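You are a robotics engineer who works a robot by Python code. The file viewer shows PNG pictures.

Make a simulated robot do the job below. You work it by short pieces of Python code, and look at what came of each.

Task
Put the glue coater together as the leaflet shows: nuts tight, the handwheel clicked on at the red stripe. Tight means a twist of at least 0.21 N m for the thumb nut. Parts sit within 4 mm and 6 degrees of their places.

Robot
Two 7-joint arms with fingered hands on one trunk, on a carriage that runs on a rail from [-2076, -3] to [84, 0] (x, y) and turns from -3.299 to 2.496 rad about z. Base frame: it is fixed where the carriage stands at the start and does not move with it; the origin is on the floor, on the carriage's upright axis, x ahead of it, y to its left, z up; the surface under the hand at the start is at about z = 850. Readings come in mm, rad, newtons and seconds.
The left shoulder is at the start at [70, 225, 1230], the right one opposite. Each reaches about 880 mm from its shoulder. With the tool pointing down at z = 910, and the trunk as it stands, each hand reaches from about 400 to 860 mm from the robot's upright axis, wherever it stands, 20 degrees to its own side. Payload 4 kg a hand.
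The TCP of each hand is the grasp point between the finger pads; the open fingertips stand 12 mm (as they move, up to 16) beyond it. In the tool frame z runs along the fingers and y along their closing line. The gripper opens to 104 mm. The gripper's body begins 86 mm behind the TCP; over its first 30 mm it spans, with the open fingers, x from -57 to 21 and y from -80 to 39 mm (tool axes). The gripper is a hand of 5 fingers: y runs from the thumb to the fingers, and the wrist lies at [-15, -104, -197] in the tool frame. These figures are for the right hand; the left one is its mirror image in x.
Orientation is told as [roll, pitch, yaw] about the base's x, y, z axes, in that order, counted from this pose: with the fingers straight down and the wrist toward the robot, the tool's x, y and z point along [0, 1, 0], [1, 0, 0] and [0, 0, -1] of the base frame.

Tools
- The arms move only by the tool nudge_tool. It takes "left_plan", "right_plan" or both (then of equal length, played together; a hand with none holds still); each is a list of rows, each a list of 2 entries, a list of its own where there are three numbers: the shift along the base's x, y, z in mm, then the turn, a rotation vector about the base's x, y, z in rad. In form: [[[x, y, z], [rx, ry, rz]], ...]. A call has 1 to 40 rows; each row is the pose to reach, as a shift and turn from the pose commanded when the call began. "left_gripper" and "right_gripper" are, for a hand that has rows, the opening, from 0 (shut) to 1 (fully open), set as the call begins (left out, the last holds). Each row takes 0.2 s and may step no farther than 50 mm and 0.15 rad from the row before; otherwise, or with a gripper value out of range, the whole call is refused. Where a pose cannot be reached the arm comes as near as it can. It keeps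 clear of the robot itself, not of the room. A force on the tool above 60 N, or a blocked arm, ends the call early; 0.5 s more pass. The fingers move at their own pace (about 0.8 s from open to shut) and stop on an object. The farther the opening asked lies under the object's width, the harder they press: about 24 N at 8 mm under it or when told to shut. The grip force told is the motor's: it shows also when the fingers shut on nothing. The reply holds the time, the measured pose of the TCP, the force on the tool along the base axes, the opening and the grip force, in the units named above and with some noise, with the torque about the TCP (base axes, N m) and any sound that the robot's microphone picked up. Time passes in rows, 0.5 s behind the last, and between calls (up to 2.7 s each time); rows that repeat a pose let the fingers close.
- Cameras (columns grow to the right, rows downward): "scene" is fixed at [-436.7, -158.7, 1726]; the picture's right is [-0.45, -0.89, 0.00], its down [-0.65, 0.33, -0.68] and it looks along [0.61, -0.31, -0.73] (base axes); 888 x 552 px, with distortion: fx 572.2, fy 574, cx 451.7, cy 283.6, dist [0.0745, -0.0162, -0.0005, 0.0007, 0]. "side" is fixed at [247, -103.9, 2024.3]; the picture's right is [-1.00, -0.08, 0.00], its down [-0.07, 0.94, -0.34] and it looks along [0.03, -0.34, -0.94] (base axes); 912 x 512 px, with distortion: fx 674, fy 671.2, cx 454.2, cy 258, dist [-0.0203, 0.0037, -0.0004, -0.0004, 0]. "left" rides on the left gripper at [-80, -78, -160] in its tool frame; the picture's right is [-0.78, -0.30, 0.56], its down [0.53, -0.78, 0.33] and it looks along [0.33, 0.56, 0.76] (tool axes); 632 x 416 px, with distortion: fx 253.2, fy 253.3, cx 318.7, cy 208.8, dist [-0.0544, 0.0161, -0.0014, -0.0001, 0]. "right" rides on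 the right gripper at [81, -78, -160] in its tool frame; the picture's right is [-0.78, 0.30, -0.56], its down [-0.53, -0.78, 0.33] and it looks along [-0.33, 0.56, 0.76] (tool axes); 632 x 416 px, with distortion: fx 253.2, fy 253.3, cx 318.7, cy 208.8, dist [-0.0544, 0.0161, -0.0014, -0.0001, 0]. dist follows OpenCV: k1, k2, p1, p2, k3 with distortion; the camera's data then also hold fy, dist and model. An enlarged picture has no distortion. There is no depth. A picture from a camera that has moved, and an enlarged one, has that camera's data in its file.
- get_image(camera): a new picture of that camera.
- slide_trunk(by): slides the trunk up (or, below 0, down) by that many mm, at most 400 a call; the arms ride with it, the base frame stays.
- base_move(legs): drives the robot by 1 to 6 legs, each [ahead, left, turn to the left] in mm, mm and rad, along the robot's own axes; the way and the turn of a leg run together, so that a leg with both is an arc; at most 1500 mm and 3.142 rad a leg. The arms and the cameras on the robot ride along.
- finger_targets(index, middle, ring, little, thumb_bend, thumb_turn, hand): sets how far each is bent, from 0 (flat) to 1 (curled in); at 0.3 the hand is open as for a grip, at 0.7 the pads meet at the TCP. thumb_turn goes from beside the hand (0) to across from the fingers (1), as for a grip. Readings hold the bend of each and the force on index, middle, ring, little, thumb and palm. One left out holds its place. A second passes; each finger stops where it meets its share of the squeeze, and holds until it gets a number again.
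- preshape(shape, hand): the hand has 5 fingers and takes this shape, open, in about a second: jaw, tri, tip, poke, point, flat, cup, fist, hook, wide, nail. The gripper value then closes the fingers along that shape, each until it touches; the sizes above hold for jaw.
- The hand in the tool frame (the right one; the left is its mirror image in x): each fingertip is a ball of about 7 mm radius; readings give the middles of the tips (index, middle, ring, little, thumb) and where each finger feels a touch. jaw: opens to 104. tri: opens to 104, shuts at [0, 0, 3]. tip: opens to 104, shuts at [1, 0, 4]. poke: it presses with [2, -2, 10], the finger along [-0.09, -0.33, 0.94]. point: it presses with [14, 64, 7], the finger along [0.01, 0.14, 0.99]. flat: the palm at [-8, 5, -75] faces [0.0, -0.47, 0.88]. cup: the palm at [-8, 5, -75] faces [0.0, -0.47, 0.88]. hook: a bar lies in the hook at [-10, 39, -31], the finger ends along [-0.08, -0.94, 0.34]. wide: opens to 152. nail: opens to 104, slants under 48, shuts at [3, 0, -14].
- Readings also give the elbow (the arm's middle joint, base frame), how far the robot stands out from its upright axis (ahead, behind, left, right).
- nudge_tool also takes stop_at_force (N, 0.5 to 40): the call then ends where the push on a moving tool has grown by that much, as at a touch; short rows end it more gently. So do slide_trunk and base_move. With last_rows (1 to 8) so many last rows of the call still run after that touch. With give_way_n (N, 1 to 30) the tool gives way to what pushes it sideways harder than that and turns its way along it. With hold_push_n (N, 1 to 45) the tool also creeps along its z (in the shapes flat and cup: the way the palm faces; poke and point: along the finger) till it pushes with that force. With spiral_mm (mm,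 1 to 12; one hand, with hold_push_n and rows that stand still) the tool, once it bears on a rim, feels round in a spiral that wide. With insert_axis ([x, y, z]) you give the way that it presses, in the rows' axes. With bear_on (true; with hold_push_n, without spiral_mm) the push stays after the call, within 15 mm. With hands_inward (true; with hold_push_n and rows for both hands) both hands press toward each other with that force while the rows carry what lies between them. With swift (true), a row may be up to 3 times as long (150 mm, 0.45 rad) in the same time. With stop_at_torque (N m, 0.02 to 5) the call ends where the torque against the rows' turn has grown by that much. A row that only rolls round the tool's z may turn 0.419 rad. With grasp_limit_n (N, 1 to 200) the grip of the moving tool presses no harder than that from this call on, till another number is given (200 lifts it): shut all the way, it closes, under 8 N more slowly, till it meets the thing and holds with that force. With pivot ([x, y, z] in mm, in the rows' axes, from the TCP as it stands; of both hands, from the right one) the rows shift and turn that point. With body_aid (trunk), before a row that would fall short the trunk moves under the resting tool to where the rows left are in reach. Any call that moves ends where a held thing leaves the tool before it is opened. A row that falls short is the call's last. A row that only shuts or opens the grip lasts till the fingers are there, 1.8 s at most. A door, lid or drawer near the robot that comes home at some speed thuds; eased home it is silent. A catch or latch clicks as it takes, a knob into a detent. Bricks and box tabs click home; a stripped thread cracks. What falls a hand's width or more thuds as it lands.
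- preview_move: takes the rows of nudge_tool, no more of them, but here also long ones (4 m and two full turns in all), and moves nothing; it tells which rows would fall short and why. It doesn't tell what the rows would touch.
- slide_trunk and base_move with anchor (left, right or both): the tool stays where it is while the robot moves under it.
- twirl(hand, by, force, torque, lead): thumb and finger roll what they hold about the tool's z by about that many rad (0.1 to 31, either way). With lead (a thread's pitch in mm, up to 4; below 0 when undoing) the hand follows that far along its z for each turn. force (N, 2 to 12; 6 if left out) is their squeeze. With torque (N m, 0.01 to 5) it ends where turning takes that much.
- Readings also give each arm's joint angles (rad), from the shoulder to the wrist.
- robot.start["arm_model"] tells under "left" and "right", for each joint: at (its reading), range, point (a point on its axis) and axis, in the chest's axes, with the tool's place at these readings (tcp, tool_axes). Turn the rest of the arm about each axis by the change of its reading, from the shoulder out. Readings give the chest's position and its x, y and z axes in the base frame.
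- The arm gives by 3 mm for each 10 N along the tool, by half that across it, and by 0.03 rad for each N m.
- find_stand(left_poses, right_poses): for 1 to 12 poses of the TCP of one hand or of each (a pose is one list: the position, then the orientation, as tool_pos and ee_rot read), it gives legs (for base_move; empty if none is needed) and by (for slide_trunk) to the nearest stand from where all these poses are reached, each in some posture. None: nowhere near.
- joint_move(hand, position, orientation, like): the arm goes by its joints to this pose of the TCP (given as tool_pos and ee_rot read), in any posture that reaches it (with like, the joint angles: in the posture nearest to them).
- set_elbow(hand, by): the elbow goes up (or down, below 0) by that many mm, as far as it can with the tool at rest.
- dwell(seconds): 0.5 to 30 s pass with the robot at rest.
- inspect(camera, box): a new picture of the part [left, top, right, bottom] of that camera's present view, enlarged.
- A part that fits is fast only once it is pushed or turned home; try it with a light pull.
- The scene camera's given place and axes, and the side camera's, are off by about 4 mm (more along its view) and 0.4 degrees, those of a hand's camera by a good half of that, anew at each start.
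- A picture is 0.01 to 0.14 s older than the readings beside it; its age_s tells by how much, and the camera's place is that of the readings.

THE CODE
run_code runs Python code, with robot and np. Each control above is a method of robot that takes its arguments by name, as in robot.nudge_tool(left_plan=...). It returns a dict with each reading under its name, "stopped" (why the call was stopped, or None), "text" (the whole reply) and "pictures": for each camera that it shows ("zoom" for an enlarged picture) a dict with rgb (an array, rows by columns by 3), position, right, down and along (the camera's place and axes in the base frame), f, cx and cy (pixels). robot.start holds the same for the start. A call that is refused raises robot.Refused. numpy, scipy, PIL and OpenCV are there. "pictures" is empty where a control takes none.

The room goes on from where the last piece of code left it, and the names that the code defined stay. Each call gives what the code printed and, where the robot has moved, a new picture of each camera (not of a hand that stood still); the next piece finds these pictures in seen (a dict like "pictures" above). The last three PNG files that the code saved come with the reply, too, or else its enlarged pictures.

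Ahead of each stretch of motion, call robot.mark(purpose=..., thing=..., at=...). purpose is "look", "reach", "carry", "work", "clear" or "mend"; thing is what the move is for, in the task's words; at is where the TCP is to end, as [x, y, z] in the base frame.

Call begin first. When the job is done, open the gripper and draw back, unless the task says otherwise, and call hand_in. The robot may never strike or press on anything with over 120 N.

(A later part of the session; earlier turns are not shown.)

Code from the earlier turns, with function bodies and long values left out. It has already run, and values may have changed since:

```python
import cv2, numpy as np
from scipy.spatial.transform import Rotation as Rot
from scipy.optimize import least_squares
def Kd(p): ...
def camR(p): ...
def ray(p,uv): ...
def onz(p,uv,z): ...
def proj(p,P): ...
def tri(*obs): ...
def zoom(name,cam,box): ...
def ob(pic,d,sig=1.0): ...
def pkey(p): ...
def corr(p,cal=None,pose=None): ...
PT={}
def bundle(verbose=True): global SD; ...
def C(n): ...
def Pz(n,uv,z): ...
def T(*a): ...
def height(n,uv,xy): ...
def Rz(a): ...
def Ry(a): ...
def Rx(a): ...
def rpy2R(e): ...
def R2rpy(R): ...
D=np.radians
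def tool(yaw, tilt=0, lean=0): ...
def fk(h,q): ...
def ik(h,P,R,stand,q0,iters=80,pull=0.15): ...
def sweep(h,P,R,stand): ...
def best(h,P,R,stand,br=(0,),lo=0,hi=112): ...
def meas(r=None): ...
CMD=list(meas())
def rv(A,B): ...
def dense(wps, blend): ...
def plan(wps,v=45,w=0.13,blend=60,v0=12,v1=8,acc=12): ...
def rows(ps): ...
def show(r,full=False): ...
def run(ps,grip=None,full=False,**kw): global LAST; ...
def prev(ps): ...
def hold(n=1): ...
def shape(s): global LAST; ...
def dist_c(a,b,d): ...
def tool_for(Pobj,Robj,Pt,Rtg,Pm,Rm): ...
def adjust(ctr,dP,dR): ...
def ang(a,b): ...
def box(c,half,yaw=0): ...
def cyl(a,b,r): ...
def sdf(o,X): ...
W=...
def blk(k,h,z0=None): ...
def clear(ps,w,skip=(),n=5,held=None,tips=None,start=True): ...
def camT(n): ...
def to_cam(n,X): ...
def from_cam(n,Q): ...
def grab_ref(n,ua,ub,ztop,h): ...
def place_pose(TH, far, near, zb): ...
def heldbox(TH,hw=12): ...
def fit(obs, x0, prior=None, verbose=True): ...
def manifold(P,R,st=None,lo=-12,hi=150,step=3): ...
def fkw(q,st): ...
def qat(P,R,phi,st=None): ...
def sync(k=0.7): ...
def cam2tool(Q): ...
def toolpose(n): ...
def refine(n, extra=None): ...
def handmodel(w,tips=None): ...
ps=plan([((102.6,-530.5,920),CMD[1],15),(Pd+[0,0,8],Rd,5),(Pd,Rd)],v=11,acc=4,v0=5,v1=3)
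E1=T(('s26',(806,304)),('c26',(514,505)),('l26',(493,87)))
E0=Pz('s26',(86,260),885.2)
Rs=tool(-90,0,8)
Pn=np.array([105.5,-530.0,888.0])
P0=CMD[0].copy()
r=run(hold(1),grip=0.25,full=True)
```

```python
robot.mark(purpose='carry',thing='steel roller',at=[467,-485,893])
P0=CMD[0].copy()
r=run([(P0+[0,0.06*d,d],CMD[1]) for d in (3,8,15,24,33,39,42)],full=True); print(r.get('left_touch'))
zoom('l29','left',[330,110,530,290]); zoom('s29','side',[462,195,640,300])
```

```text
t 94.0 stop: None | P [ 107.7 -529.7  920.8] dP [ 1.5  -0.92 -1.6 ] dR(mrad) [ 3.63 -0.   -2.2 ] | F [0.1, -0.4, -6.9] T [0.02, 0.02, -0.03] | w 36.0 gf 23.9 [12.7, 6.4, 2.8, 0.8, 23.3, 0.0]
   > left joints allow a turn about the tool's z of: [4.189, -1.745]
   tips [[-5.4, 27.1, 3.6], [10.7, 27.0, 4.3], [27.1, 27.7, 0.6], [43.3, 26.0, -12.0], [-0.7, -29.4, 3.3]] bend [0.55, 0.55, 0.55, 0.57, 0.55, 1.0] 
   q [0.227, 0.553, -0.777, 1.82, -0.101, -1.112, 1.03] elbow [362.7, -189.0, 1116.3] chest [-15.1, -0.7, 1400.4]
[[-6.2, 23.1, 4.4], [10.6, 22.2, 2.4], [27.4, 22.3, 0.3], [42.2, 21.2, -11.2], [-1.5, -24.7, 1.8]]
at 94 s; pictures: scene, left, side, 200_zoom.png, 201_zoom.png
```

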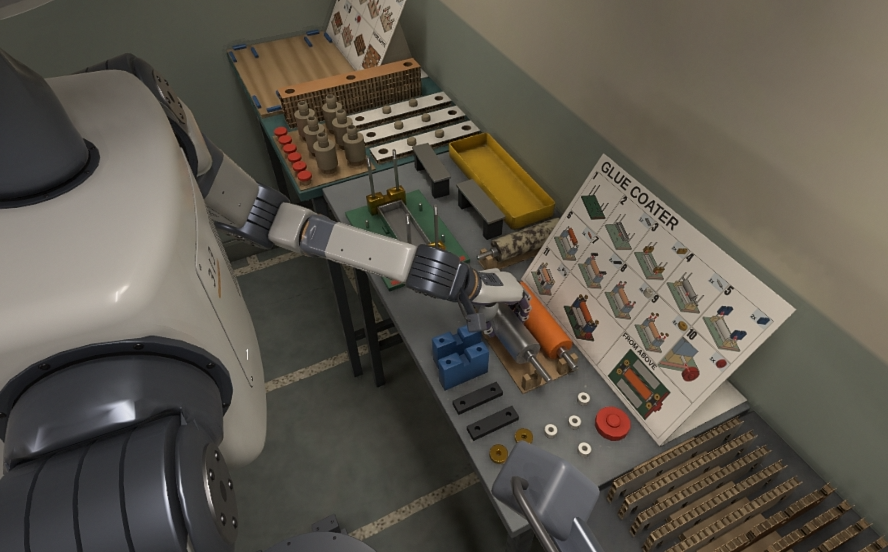

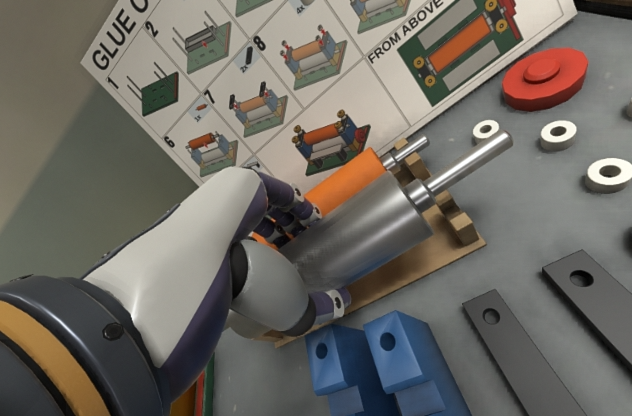

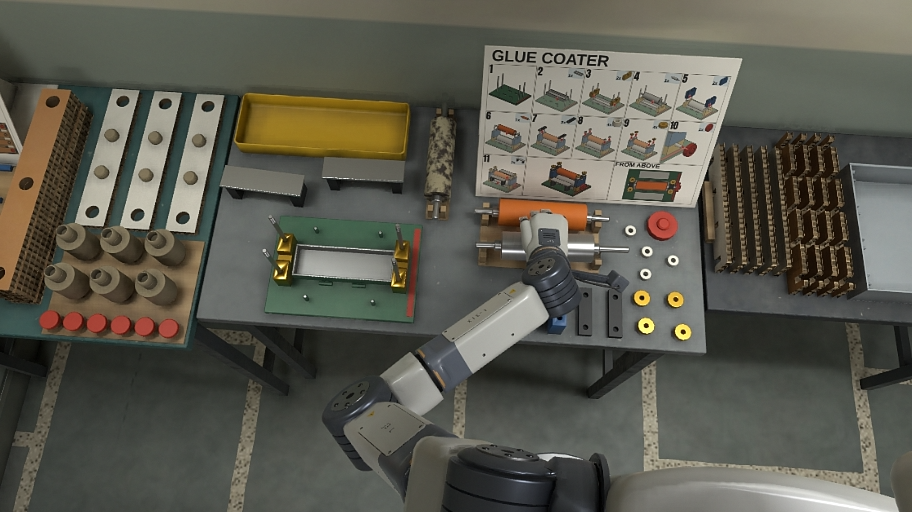

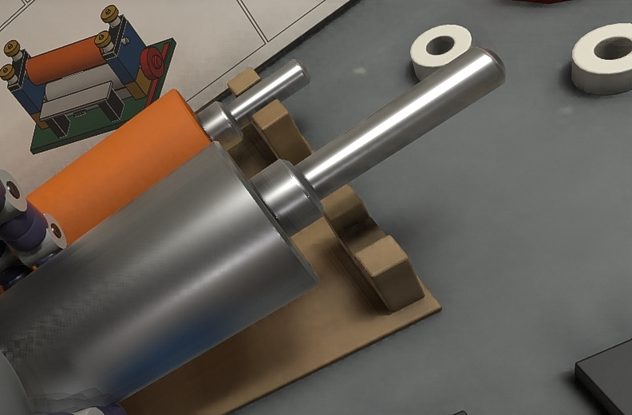

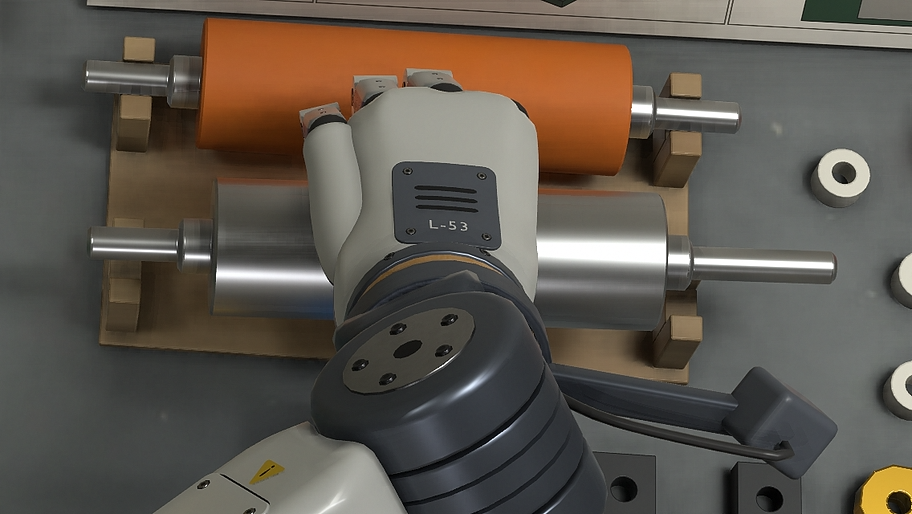

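```python
E1=T(('s29',(836,268)),('l29',(494,65))); print(E1)
def on_ray_dist(n,uv,P,d):
    o,v=ray(C(n),uv); b=v@(o-P); disc=b*b-((o-P)@(o-P)-d*d); return [o+v*(-b+s*np.sqrt(max(disc,0))) for s in(-1,1)]
print(on_ray_dist('s29',(89,242),E1[0],267),Pz('s29',(89,242),925))
cl=T(('s29',(691,262)),('l29',(306,190))); print(cl)
E0=Pz('s29',(89,242),924.5); E1=E1[0]; u=(E0-E1)/np.linalg.norm(E0-E1); ctr=E1+143*u; print(ctr,u)
Pm,Rm=meas(); Pm=(Pm+toolpose('l29')[0])/2
yaw=np.arctan2(u[1],u[0]); print(np.degrees(yaw),Rm.T@(ctr-Pm))
dR=Rx(D(6))@Rz(-yaw)
CEN=np.array([469.2,-484.5]); AXZ=896.0
Rq=dR@Rm; Pq=np.r_[CEN,AXZ+26]+dR@(Pm-ctr); print(Pq,np.degrees(R2rpy(Rq)))
CMD[0]=Pm.copy(); CMD[1]=Rm.copy()
W.pop('steel'); W.pop('steelS')
tl=lambda X:(X-Pm)@Rm
HR=np.array([np.r_[tl(E1+s*u),25 if 83<=s<=203 else 7] for s in np.r_[5,20,40,55,np.linspace(83,203,9),230,245,262]])
P0=CMD[0].copy()
ps=plan([(P0+[0,4,70],CMD[1],50),((P0[0]+30,P0[1]+12,1072),None,70),((Pq[0],Pq[1],1072),Rq,45),(Pq,Rq)],v=38,v0=7,v1=4,acc=7)
clear(ps,42,held=HR,n=6); prev(ps+[(Pq-[0,0,28],Rq)])
```

```text
(array([ -36.17, -533.33,  921.48]), [0.1, 0.1])
[array([ 233.31, -525.93,  915.48]), array([ 233.31, -525.93,  915.48])] [ 233.42 -522.3   925.  ]
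(array([  17.15, -530.83,  922.15]), [1.1, 1.1])
[ 106.7  -527.59  923.08] [1.   0.04 0.01]
2.3034561243502907 [-0.48 -1.35 -2.65]
[ 469.61 -485.95  919.39] [ -0.25  -1.8  -92.41]
clearance: b1 7.9 thumb3 r1 | y1 9.4 HELD r21 | y2 11.6 HELD r21 | tray 11.8 HELD r21 | b2 16.8 thumb3 r1 | post12-531 17.6 HELD r1
22 rows: every row is in reach
at 94 s; pictures: scene, side
```

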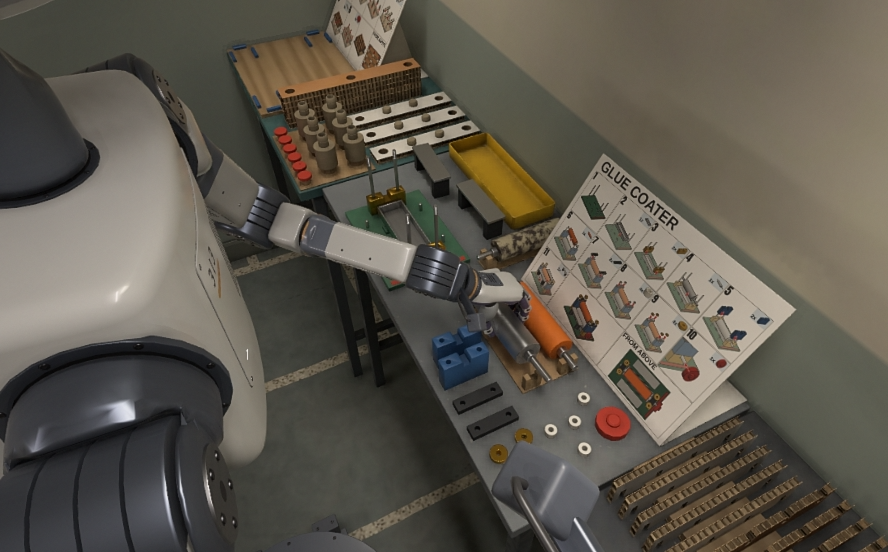

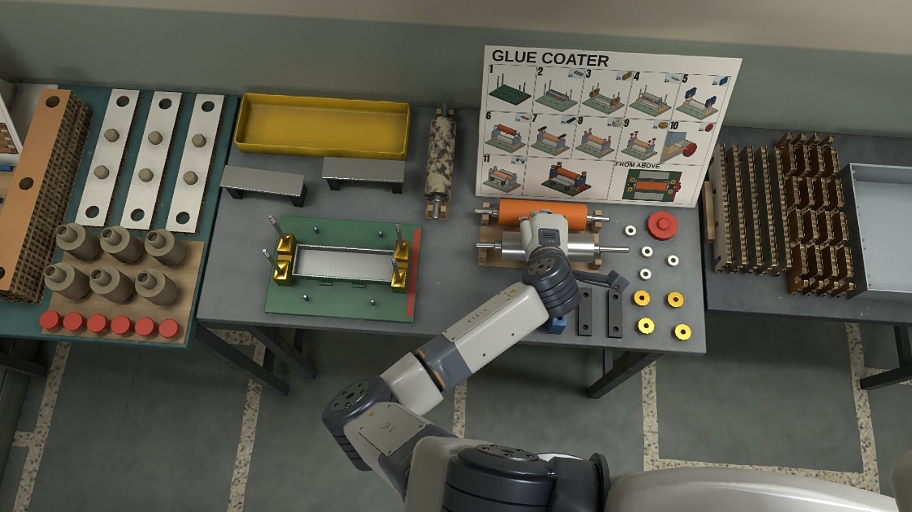

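```python
r=run(ps,full=True); print(r.get('left_touch'))
zoom('l30','left',[330,110,530,290]); zoom('s30','side',[262,205,437,320]); zoom('c30','scene',[350,190,480,300])
```

```text
t 99.1 stop: None | P [ 470.2 -484.8  919.9] dP [0.59 1.15 0.51] dR(mrad) [-4.64 -0.24  1.85] | F [0.0, -0.6, -6.9] T [0.0, 0.01, 0.04] | w 35.5 gf 23.7 [12.9, 6.7, 2.8, 1.1, 23.7, 0.1]
   > left joints allow a turn about the tool's z of: [0.0, -3.84]
   tips [[-5.4, 27.1, 3.6], [10.7, 27.0, 4.3], [27.4, 27.0, 0.9], [43.3, 26.0, -12.0], [-0.3, -29.6, 2.9]] bend [0.55, 0.55, 0.55, 0.57, 0.55, 1.0] 
   q [-0.246, 1.288, -0.365, 1.574, 0.88, -0.319, 0.478] elbow [525.8, -113.5, 1300.6] chest [-14.2, 0.2, 1402.9]
[[-6.2, 22.6, 3.9], [10.5, 22.0, 2.6], [27.1, 23.2, -1.3], [43.3, 20.8, -12.0], [0.1, -25.1, 2.4]]
at 99 s; pictures: scene, left, side, 206_zoom.png, 207_zoom.png, 208_zoom.png
```

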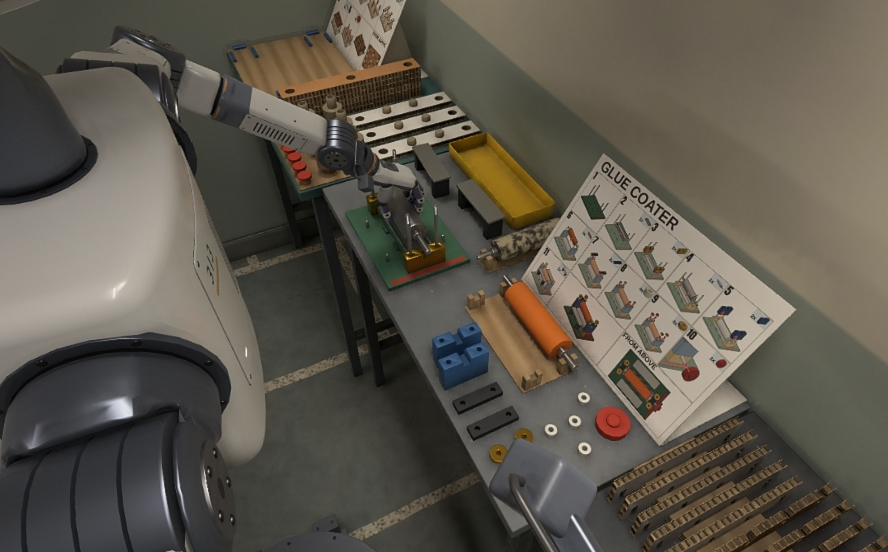

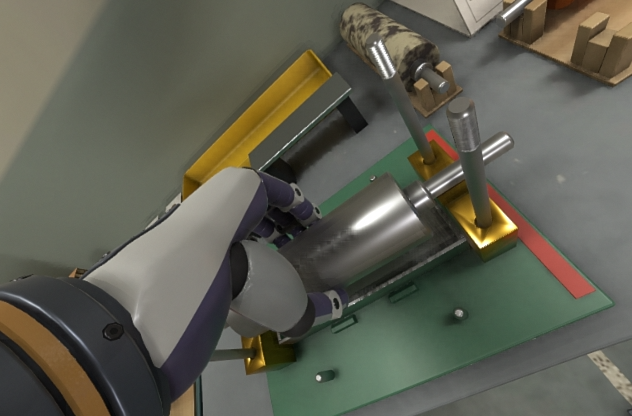

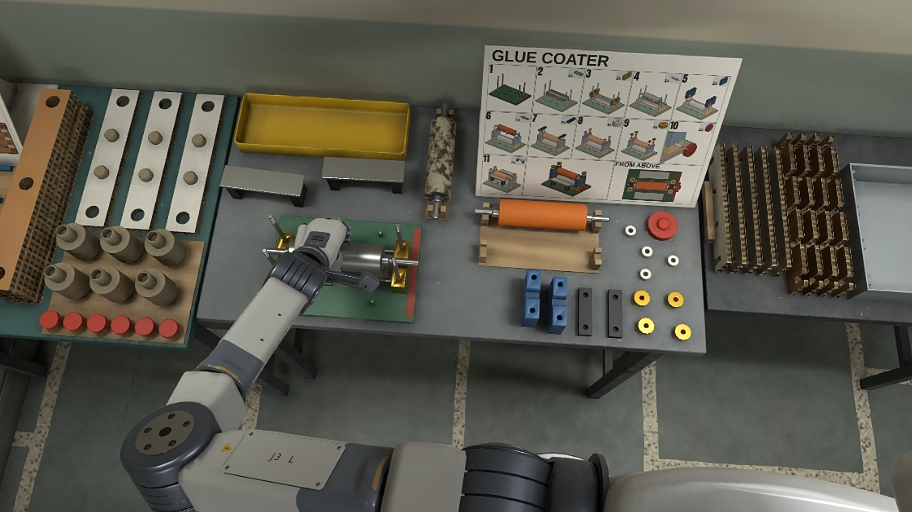

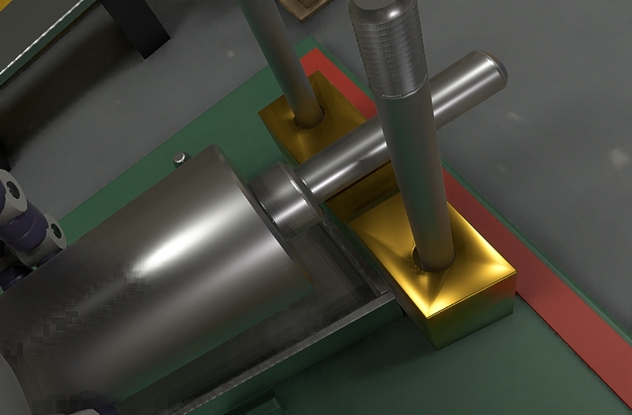

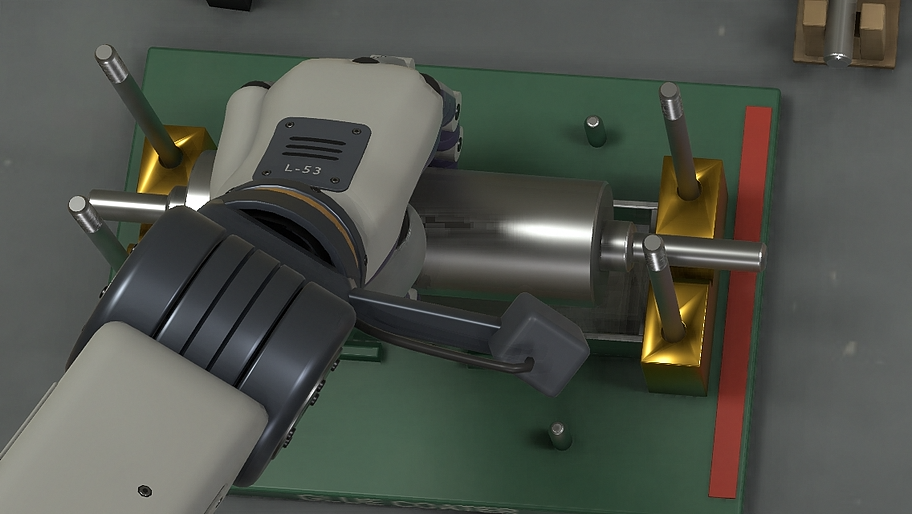

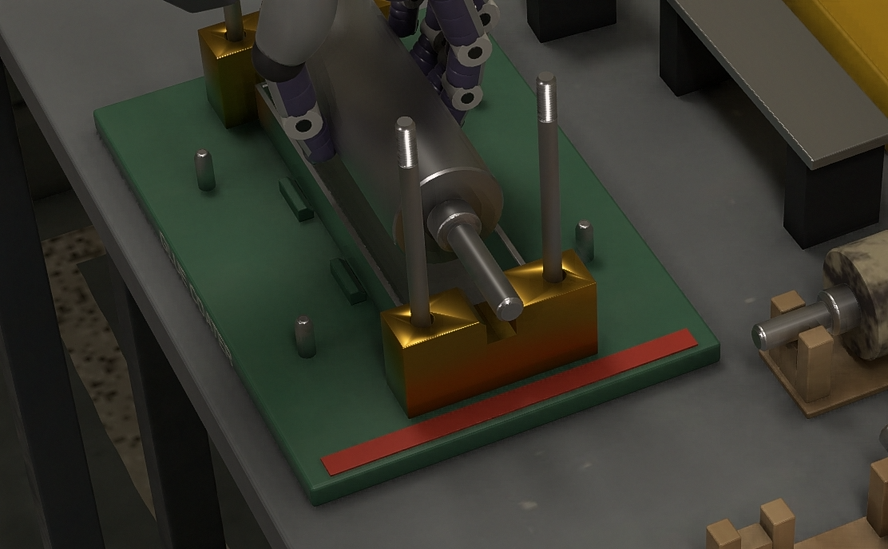

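```python
zoom('s30b','side',[352,228,428,296]); zoom('s30c','side',[262,222,338,290])
E1=T(('s30',(765,257)),('c30',(510,308)),('l30',(494,68))); print('long end',E1,T(('s30',(765,257)),('c30',(510,308))))
cl=T(('s30',(633,247)),('c30',(457,229)),('l30',(304,189))); print('collar',cl)
fc=T(('s30',(605,243)),('c30',(450,217))); print('face',fc)
for z in (920,922,924): print('short end',Pz('s30',(91,205),z),'collar',Pz('s30',(168,210),z))
print('blocks',Pz('s30',(662,156),904.5),Pz('s30',(641,363),904.5),Pz('s30',(207,128),904.5),Pz('s30',(155,124),904.5),Pz('s30',(721,159),904.5),Pz('s30',(701,366),904.5))
```

```text
long end (array([ 330.3 , -480.16,  929.33]), [0.7, 0.3, 0.5]) (array([ 329.51, -479.62,  930.54]), [0.1, 0.1])
collar (array([ 381.88, -480.13,  930.25]), [0.7, 0.1, 0.6])
face (array([ 392.61, -481.58,  927.74]), [0.1, 0.1])
short end [ 597.78 -485.42  920.  ] collar [ 567.15 -485.55  920.  ]
short end [ 597.15 -484.73  922.  ] collar [ 566.57 -484.86  922.  ]
short end [ 596.52 -484.04  924.  ] collar [ 565.99 -484.16  924.  ]
blocks [ 376.73 -528.41  904.5 ] [ 376.22 -440.88  904.5 ] [ 561.4  -527.08  904.5 ] [ 582.62 -527.28  904.5 ] [ 352.88 -528.85  904.5 ] [ 352.56 -441.37  904.5 ]
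at 99 s; pictures: 210_zoom.png, 211_zoom.png
```

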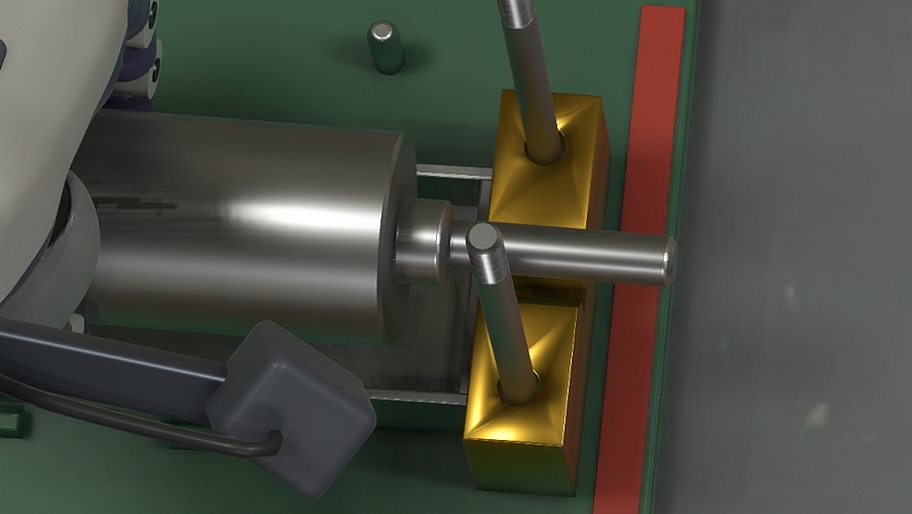

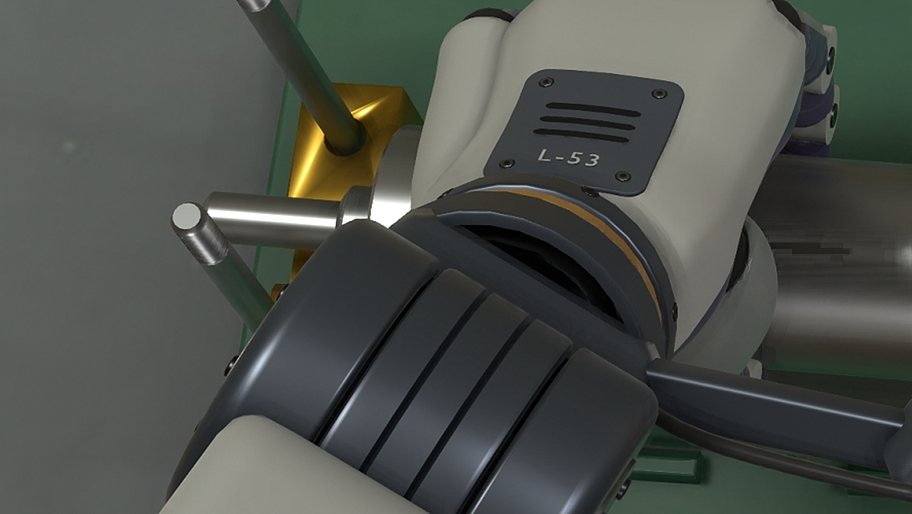

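```python
zoom('l30b','left',[205,280,345,385]); zoom('l30c','left',[290,160,440,300])
```

```text
at 99 s; pictures: 212_zoom.png, 213_zoom.png
```

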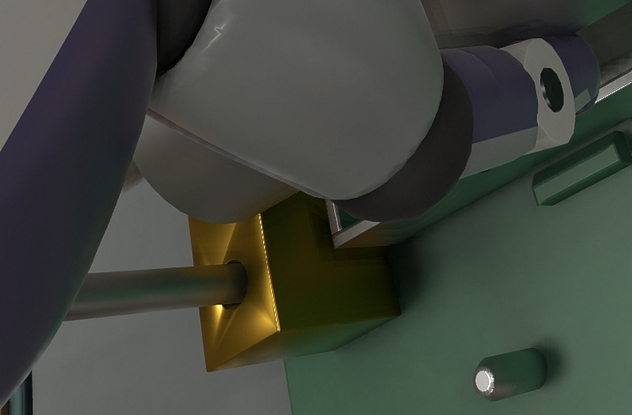

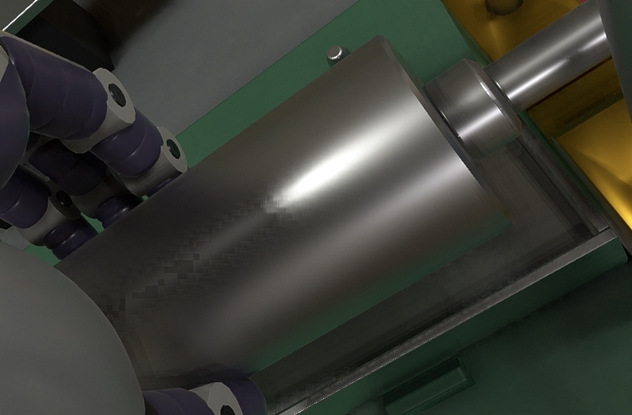

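```python
ob('l30b',{'pinA':(483,381)},1.0); ob('l30c',{'pinD':(335,52)},1.0); refine('l30')
def fitaxis(sil,pts,x0):
    # x: y and z at x=350 and x=590, x of the middle
    def ax(x):
        a=np.array([350,x[0],x[1]]); b=np.array([590,x[2],x[3]]); u=(b-a)/np.linalg.norm(b-a); return a+u*(x[4]-350)/u[0],u
    def res(x):
        c,u=ax(x); o=[]
        for n,uv,rad in sil:
            p,v=ray(C(n),uv); nn=np.cross(u,v); nn/=np.linalg.norm(nn); o.append(abs((p-c)@nn)-rad)
        for n,uv,s in pts:
            p,v=ray(C(n),uv); d=c+s*u-p; o+=list(0.7*(d-v*(d@v)))
        return np.array(o)
    s=least_squares(res,x0); print('y,z at 350:',s.x[:2],'at 590:',s.x[2:4],'mid x',round(s.x[4],2),'res',np.round(s.fun[:len(sil)],1),np.round(np.linalg.norm(s.fun[len(sil):].reshape(-1,3),axis=1),1)); return ax(s.x)
sil=[('l30c',(380,37),25),('l30c',(190,167),25),('l30c',(60,263),25),('l30c',(505,228),25),('l30c',(255,376),25),('l30b',(250,217),25),('l30b',(295,192),25),
('s30b',(110,111),25),('s30b',(395,131),25),('s30b',(100,322),25),('s30b',(378,344),25),('s30b',(520,225),6),('s30b',(660,235),6),('s30b',(520,276),6),('s30b',(660,285),6),('s30c',(220,192),6),('s30c',(335,201),6),('s30c',(235,243),6),('s30c',(325,249),6)]
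pts=[('s30b',(671,260),-143.5),('c30',(510,308),-143.5),('l30',(494,68),-143.5),('s30c',(206,218),124),('s30b',(447,243),-92.5),('s30c',(338,225),92.5),('s30b',(397,238),-80),('c30',(450,217),-80)]
cr,ur=fitaxis(sil,pts,[-480,929,-485,922,473]); print(cr,ur)
```

```text
pose corr [0.92 0.06 0.19 0.06 0.82 0.32] res [0.3 1.1]
y,z at 350: [-480.55  928.14] at 590: [-485.26  922.35] mid x 474.04 res [-0.6  0.5 -0.2 -0.9  0.1 -0.7 -0.5 -0.8 -0.2 -0.3 -0.4 -0.6 -0.3  0.3 -0.2 -0.4 -0.4  0.  -0.3] [0.3 0.4 0.4 0.5 0.5 0.3 0.2 0.5]
[ 474.04 -482.98  925.15] [ 1.   -0.02 -0.02]
at 99 s; pictures: none, as the robot has not moved
```

```python
P1,R1=adjust(cr,(-4.9,-1.5,0),Rz(D(1.19))@Ry(D(-1.38)))
r=run([(CMD[0]+0.6*(P1-CMD[0])+[0,0,-2],R1)]+[(P1+[0,0,-d],R1) for d in (5,9,13,17,20,23,26,28,30)],stop_at_force=7,full=True); print(r.get('left_touch'))
zoom('l31','left',[330,110,530,290]); zoom('s31','side',[262,205,437,320]); zoom('c31','scene',[350,190,480,300])
```

```text
(resync; short of aim by [ 1.61 -1.34 -8.11] )
t 101.6 stop: stopped in row 10 (left hand): the force on the tool changed by as much as was asked; the commanded pose now lies on the row's line, as far along as the tool got | P [ 463.3 -486.2  897.4] dP [0. 0. 0.] dR(mrad) [-5.51  5.77 -3.38] | F [1.2, 0.2, -7.0] T [0.02, 0.01, -0.03] | w 35.5 gf 24.2 [13.1, 6.5, 2.9, 1.3, 24.4, 0.1]
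   > left joints allow a turn about the tool's z of: [0.0, -3.665]
   > stopped in row 10 (left hand): the force on the tool changed by as much as was asked; the commanded pose now lies on the row's line, as far along as the tool got
   tips [[-5.4, 27.1, 3.6], [10.7, 27.0, 4.3], [27.9, 27.2, 0.5], [42.0, 25.0, -12.1], [-0.3, -29.6, 2.9]] bend [0.55, 0.55, 0.55, 0.58, 0.55, 1.0] 
   q [-0.208, 1.19, -0.367, 1.534, 0.785, -0.363, 0.482] elbow [516.4, -112.6, 1269.4] chest [-14.0, 0.2, 1402.8]
[[-6.6, 22.9, 3.0], [10.3, 21.1, 3.0], [27.4, 22.3, -0.6], [41.8, 20.8, -11.4], [0.5, -25.2, 1.8]]
at 102 s; pictures: scene, left, side, 215_zoom.png, 216_zoom.png, 217_zoom.png
```

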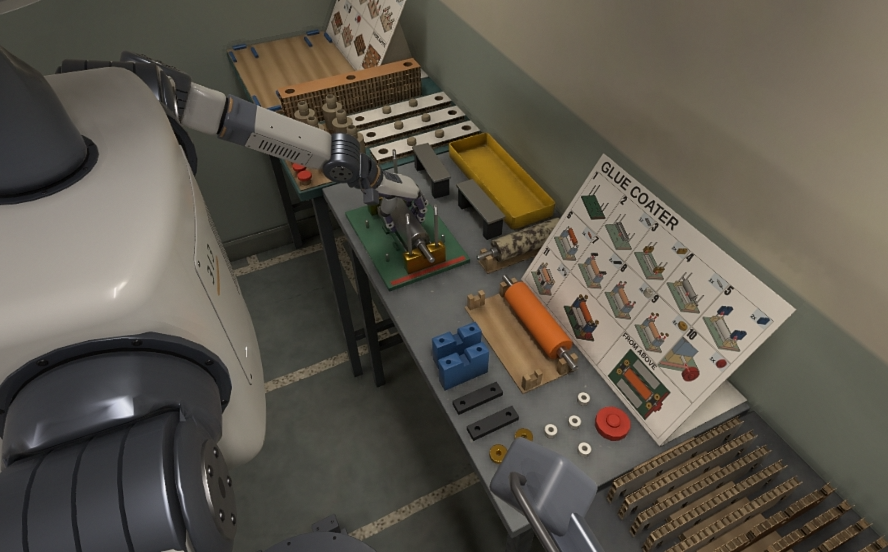

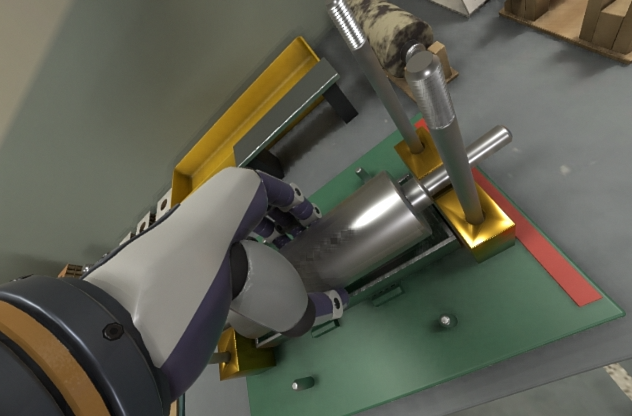

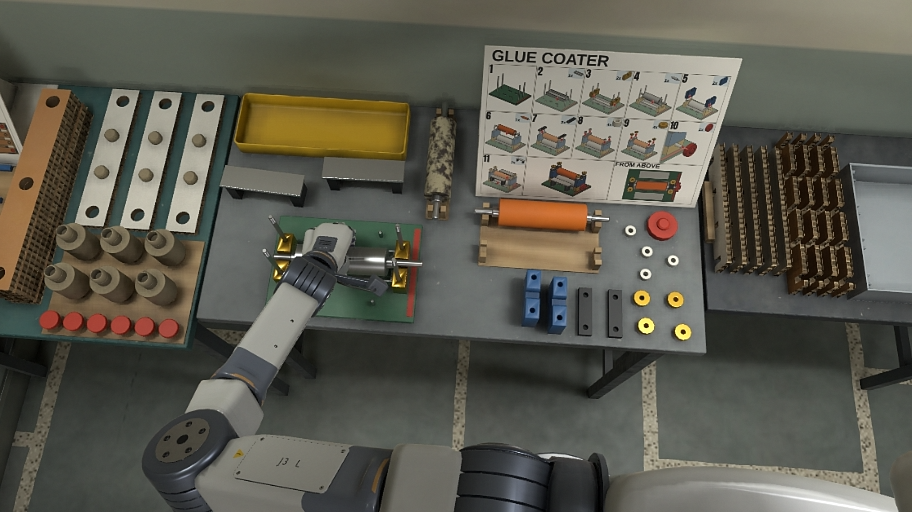

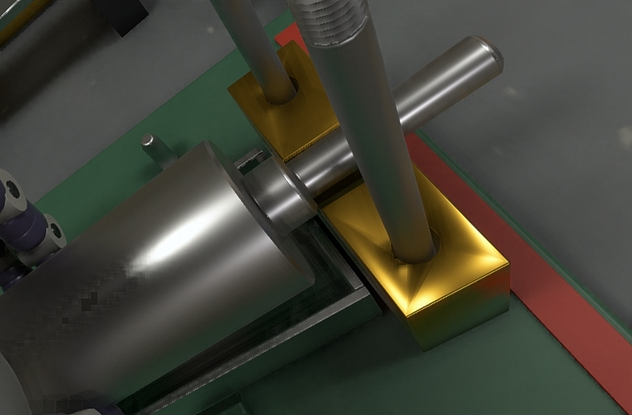

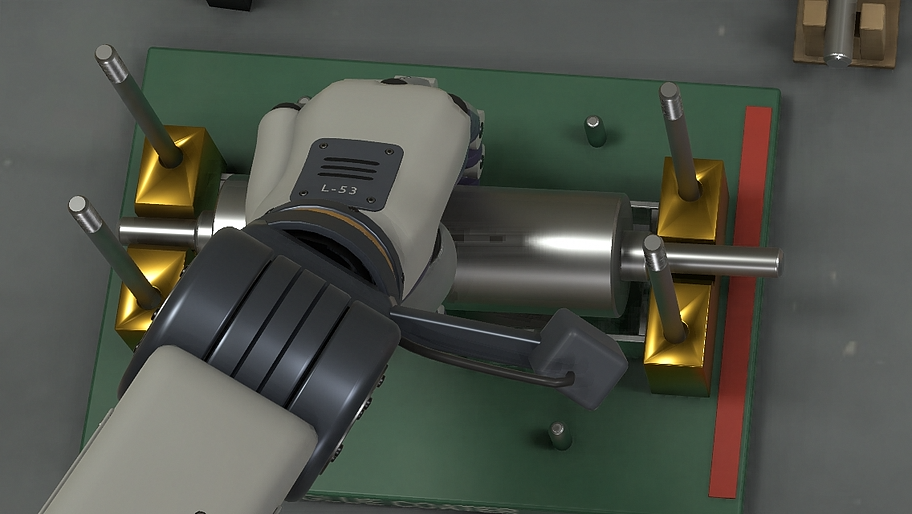

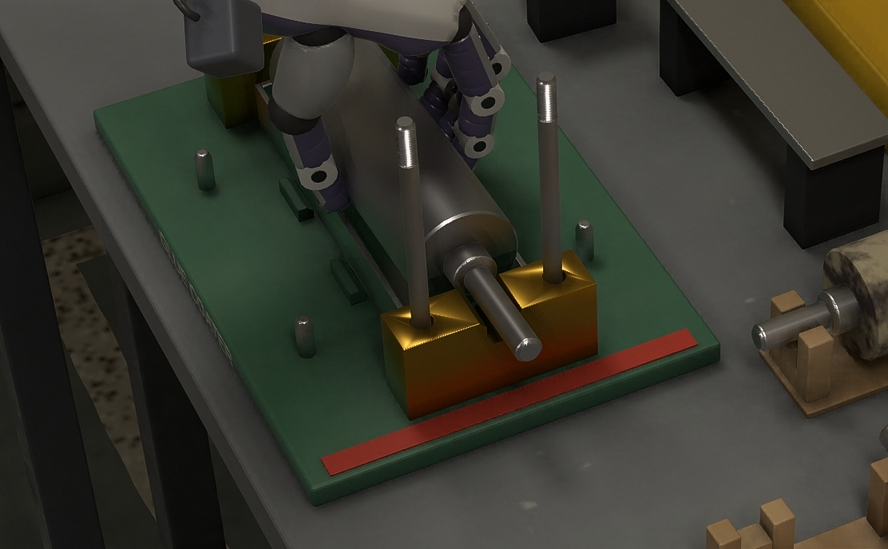

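```python
print(T(('s31',(781,262)),('c31',(528,349)),('l31',(490,52))),T(('s31',(781,262)),('c31',(528,349))))
for z in (897,900,903): print(Pz('s31',(120,229),z),Pz('s31',(197,234),z))
zoom('l31b','left',[395,160,475,235]); zoom('s31c','side',[262,232,338,300]); zoom('c31b','scene',[395,225,455,275])
```

```text
(array([ 324.55, -484.63,  909.62]), [0.4, 0.1, 0.5]) (array([ 324.58, -484.82,  909.79]), [0.2, 0.2])
[ 591.75 -484.05  897.  ] [ 560.58 -484.18  897.  ]
[ 590.84 -483.03  900.  ] [ 559.75 -483.17  900.  ]
[ 589.93 -482.02  903.  ] [ 558.92 -482.15  903.  ]
at 102 s; pictures: 219_zoom.png, 220_zoom.png, 221_zoom.png
```

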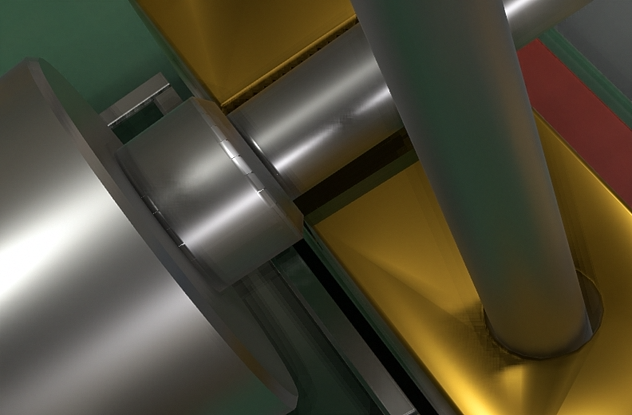

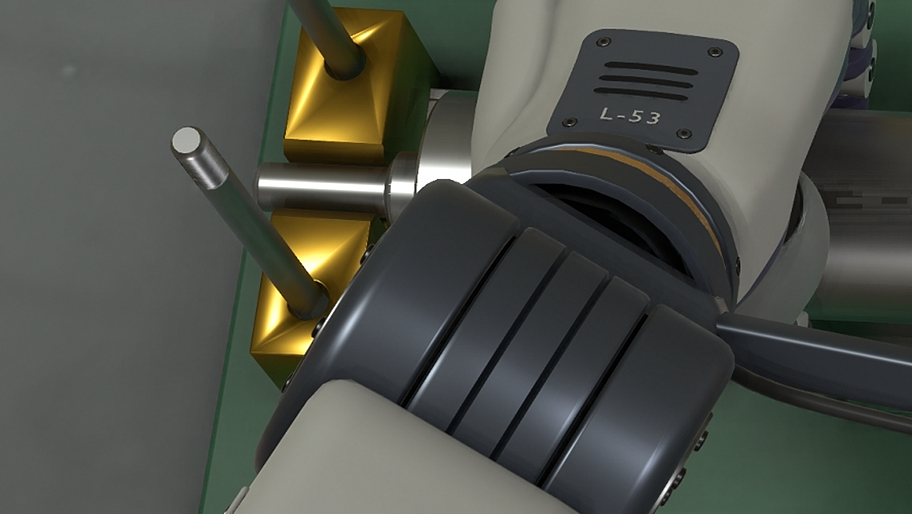

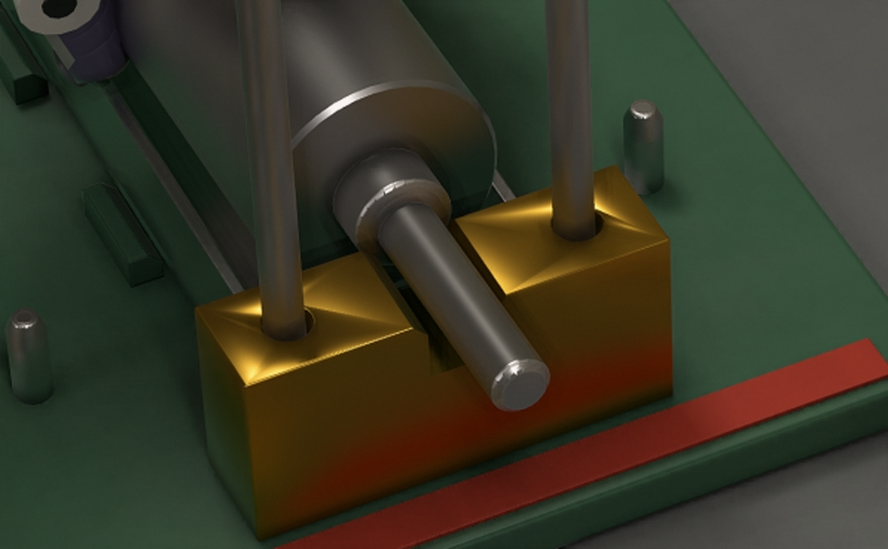

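```python
P1,R1=adjust((467,-484.5,903),(1.5,0,0),Ry(D(-2.0)))
Rh=Rot.from_rotvec(0.4*rv(R1,CMD[1])).as_matrix()@CMD[1]
r=run([(CMD[0]+[1.5,0,0],CMD[1]),(P1,Rh),(P1+[0,0,-1],R1),(P1+[0,0,-2.5],R1)],full=True); print(r.get('left_touch'))
zoom('l32','left',[330,110,530,290]); zoom('s32','side',[262,205,437,320]); zoom('c32','scene',[395,225,455,275])
```

```text
t 102.7 stop: None | P [ 465.9 -487.2  896.6] dP [ 0.9  -1.    1.83] dR(mrad) [-6.47 -1.29 -1.1 ] | F [-0.4, 1.8, -1.2] T [-0.09, 0.07, 0.0] | w 35.6 gf 23.6 [17.4, 6.1, 2.5, 0.9, 25.0, 0.0]
   > left joints allow a turn about the tool's z of: [0.175, -3.665]
   tips [[-5.4, 27.1, 3.6], [10.7, 27.0, 4.3], [27.8, 26.8, 1.7], [43.0, 25.3, -11.3], [-0.3, -29.6, 2.9]] bend [0.55, 0.55, 0.55, 0.57, 0.55, 1.0] 
   q [-0.222, 1.164, -0.332, 1.543, 0.7, -0.4, 0.51] elbow [512.7, -106.7, 1260.5] chest [-14.8, 0.2, 1404.2]
[[-7.1, 23.5, 4.6], [11.2, 21.8, 4.0], [28.2, 21.5, -0.3], [42.9, 21.0, -11.1], [-0.1, -25.3, 3.1]]
at 103 s; pictures: scene, side, 223_zoom.png, 224_zoom.png, 225_zoom.png
```

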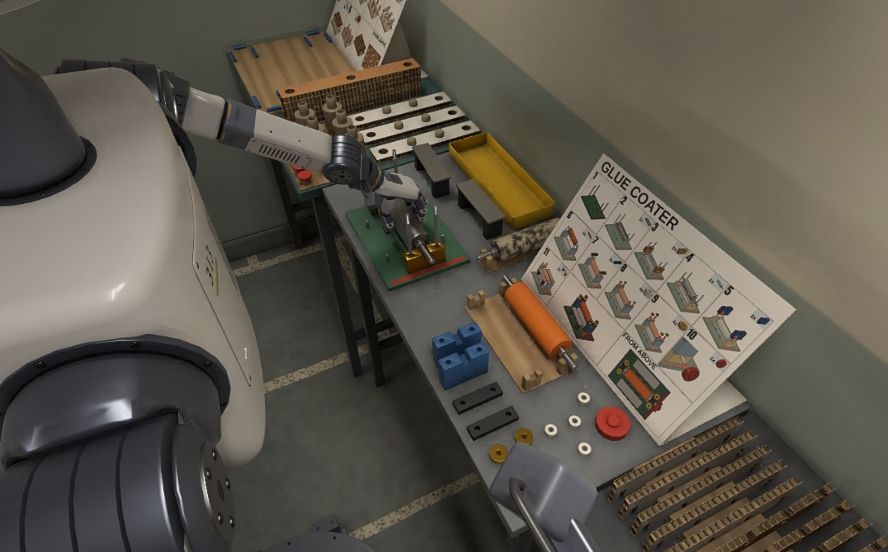

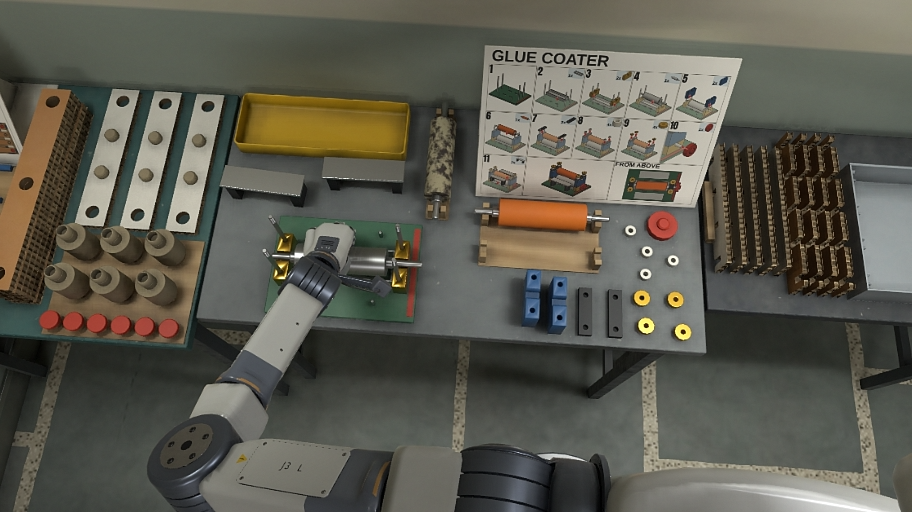

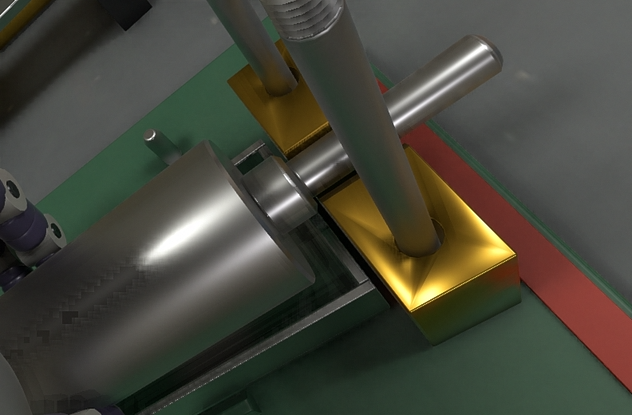

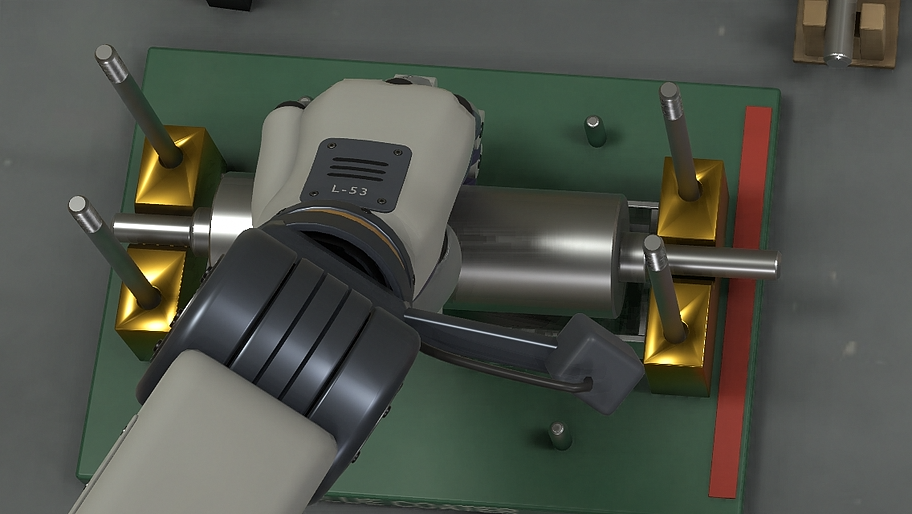

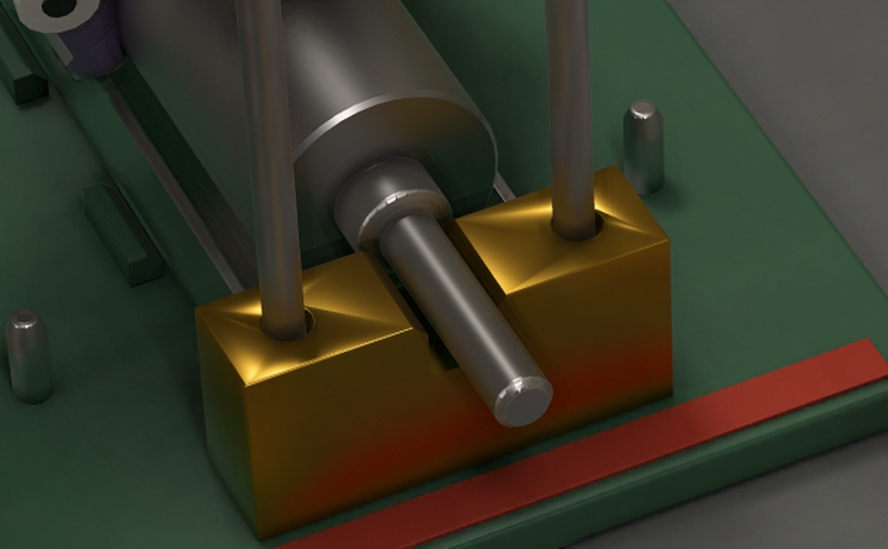

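```python
print(T(('s32',(778,265)),('c32',(524,402))),Pz('s32',(114,226),902))
robot.mark(purpose='clear',thing='steel roller',at=[466,-487,960])
r=run([(CMD[0]+[0,0.5,0.5],CMD[1])]*2,grip=0.6,full=True); print(r.get('left_touch'))
zoom('s33','side',[262,205,437,320]); zoom('c33','scene',[395,225,455,275])
```

```text
(array([ 326.13, -486.09,  902.92]), [0.1, 0.1]) [ 592.83 -483.45  902.  ]
t 105.5 stop: None | P [ 465.6 -487.   894.6] dP [ 0.6  -1.3  -0.67] dR(mrad) [-3.44 -0.36 -4.13] | F [-0.8, 0.6, 0.4] T [0.03, -0.01, 0.01] | w 62.5 gf 0.0 [0.0, 0.1, 0.1, 0.1, 0.0, 0.0]
   > left joints allow a turn about the tool's z of: [0.175, -3.665]
   tips [[-6.0, 38.5, 3.4], [10.3, 39.4, 2.5], [27.5, 38.1, 1.3], [42.6, 41.1, -12.5], [-0.4, -39.5, 3.1]] bend [0.46, 0.46, 0.46, 0.46, 0.46, 0.99] 
   q [-0.211, 1.155, -0.339, 1.534, 0.7, -0.401, 0.501] elbow [512.4, -109.9, 1260.4] chest [-14.8, 0.3, 1404.1]
None
at 106 s; pictures: scene, left, side, 228_zoom.png, 229_zoom.png
```

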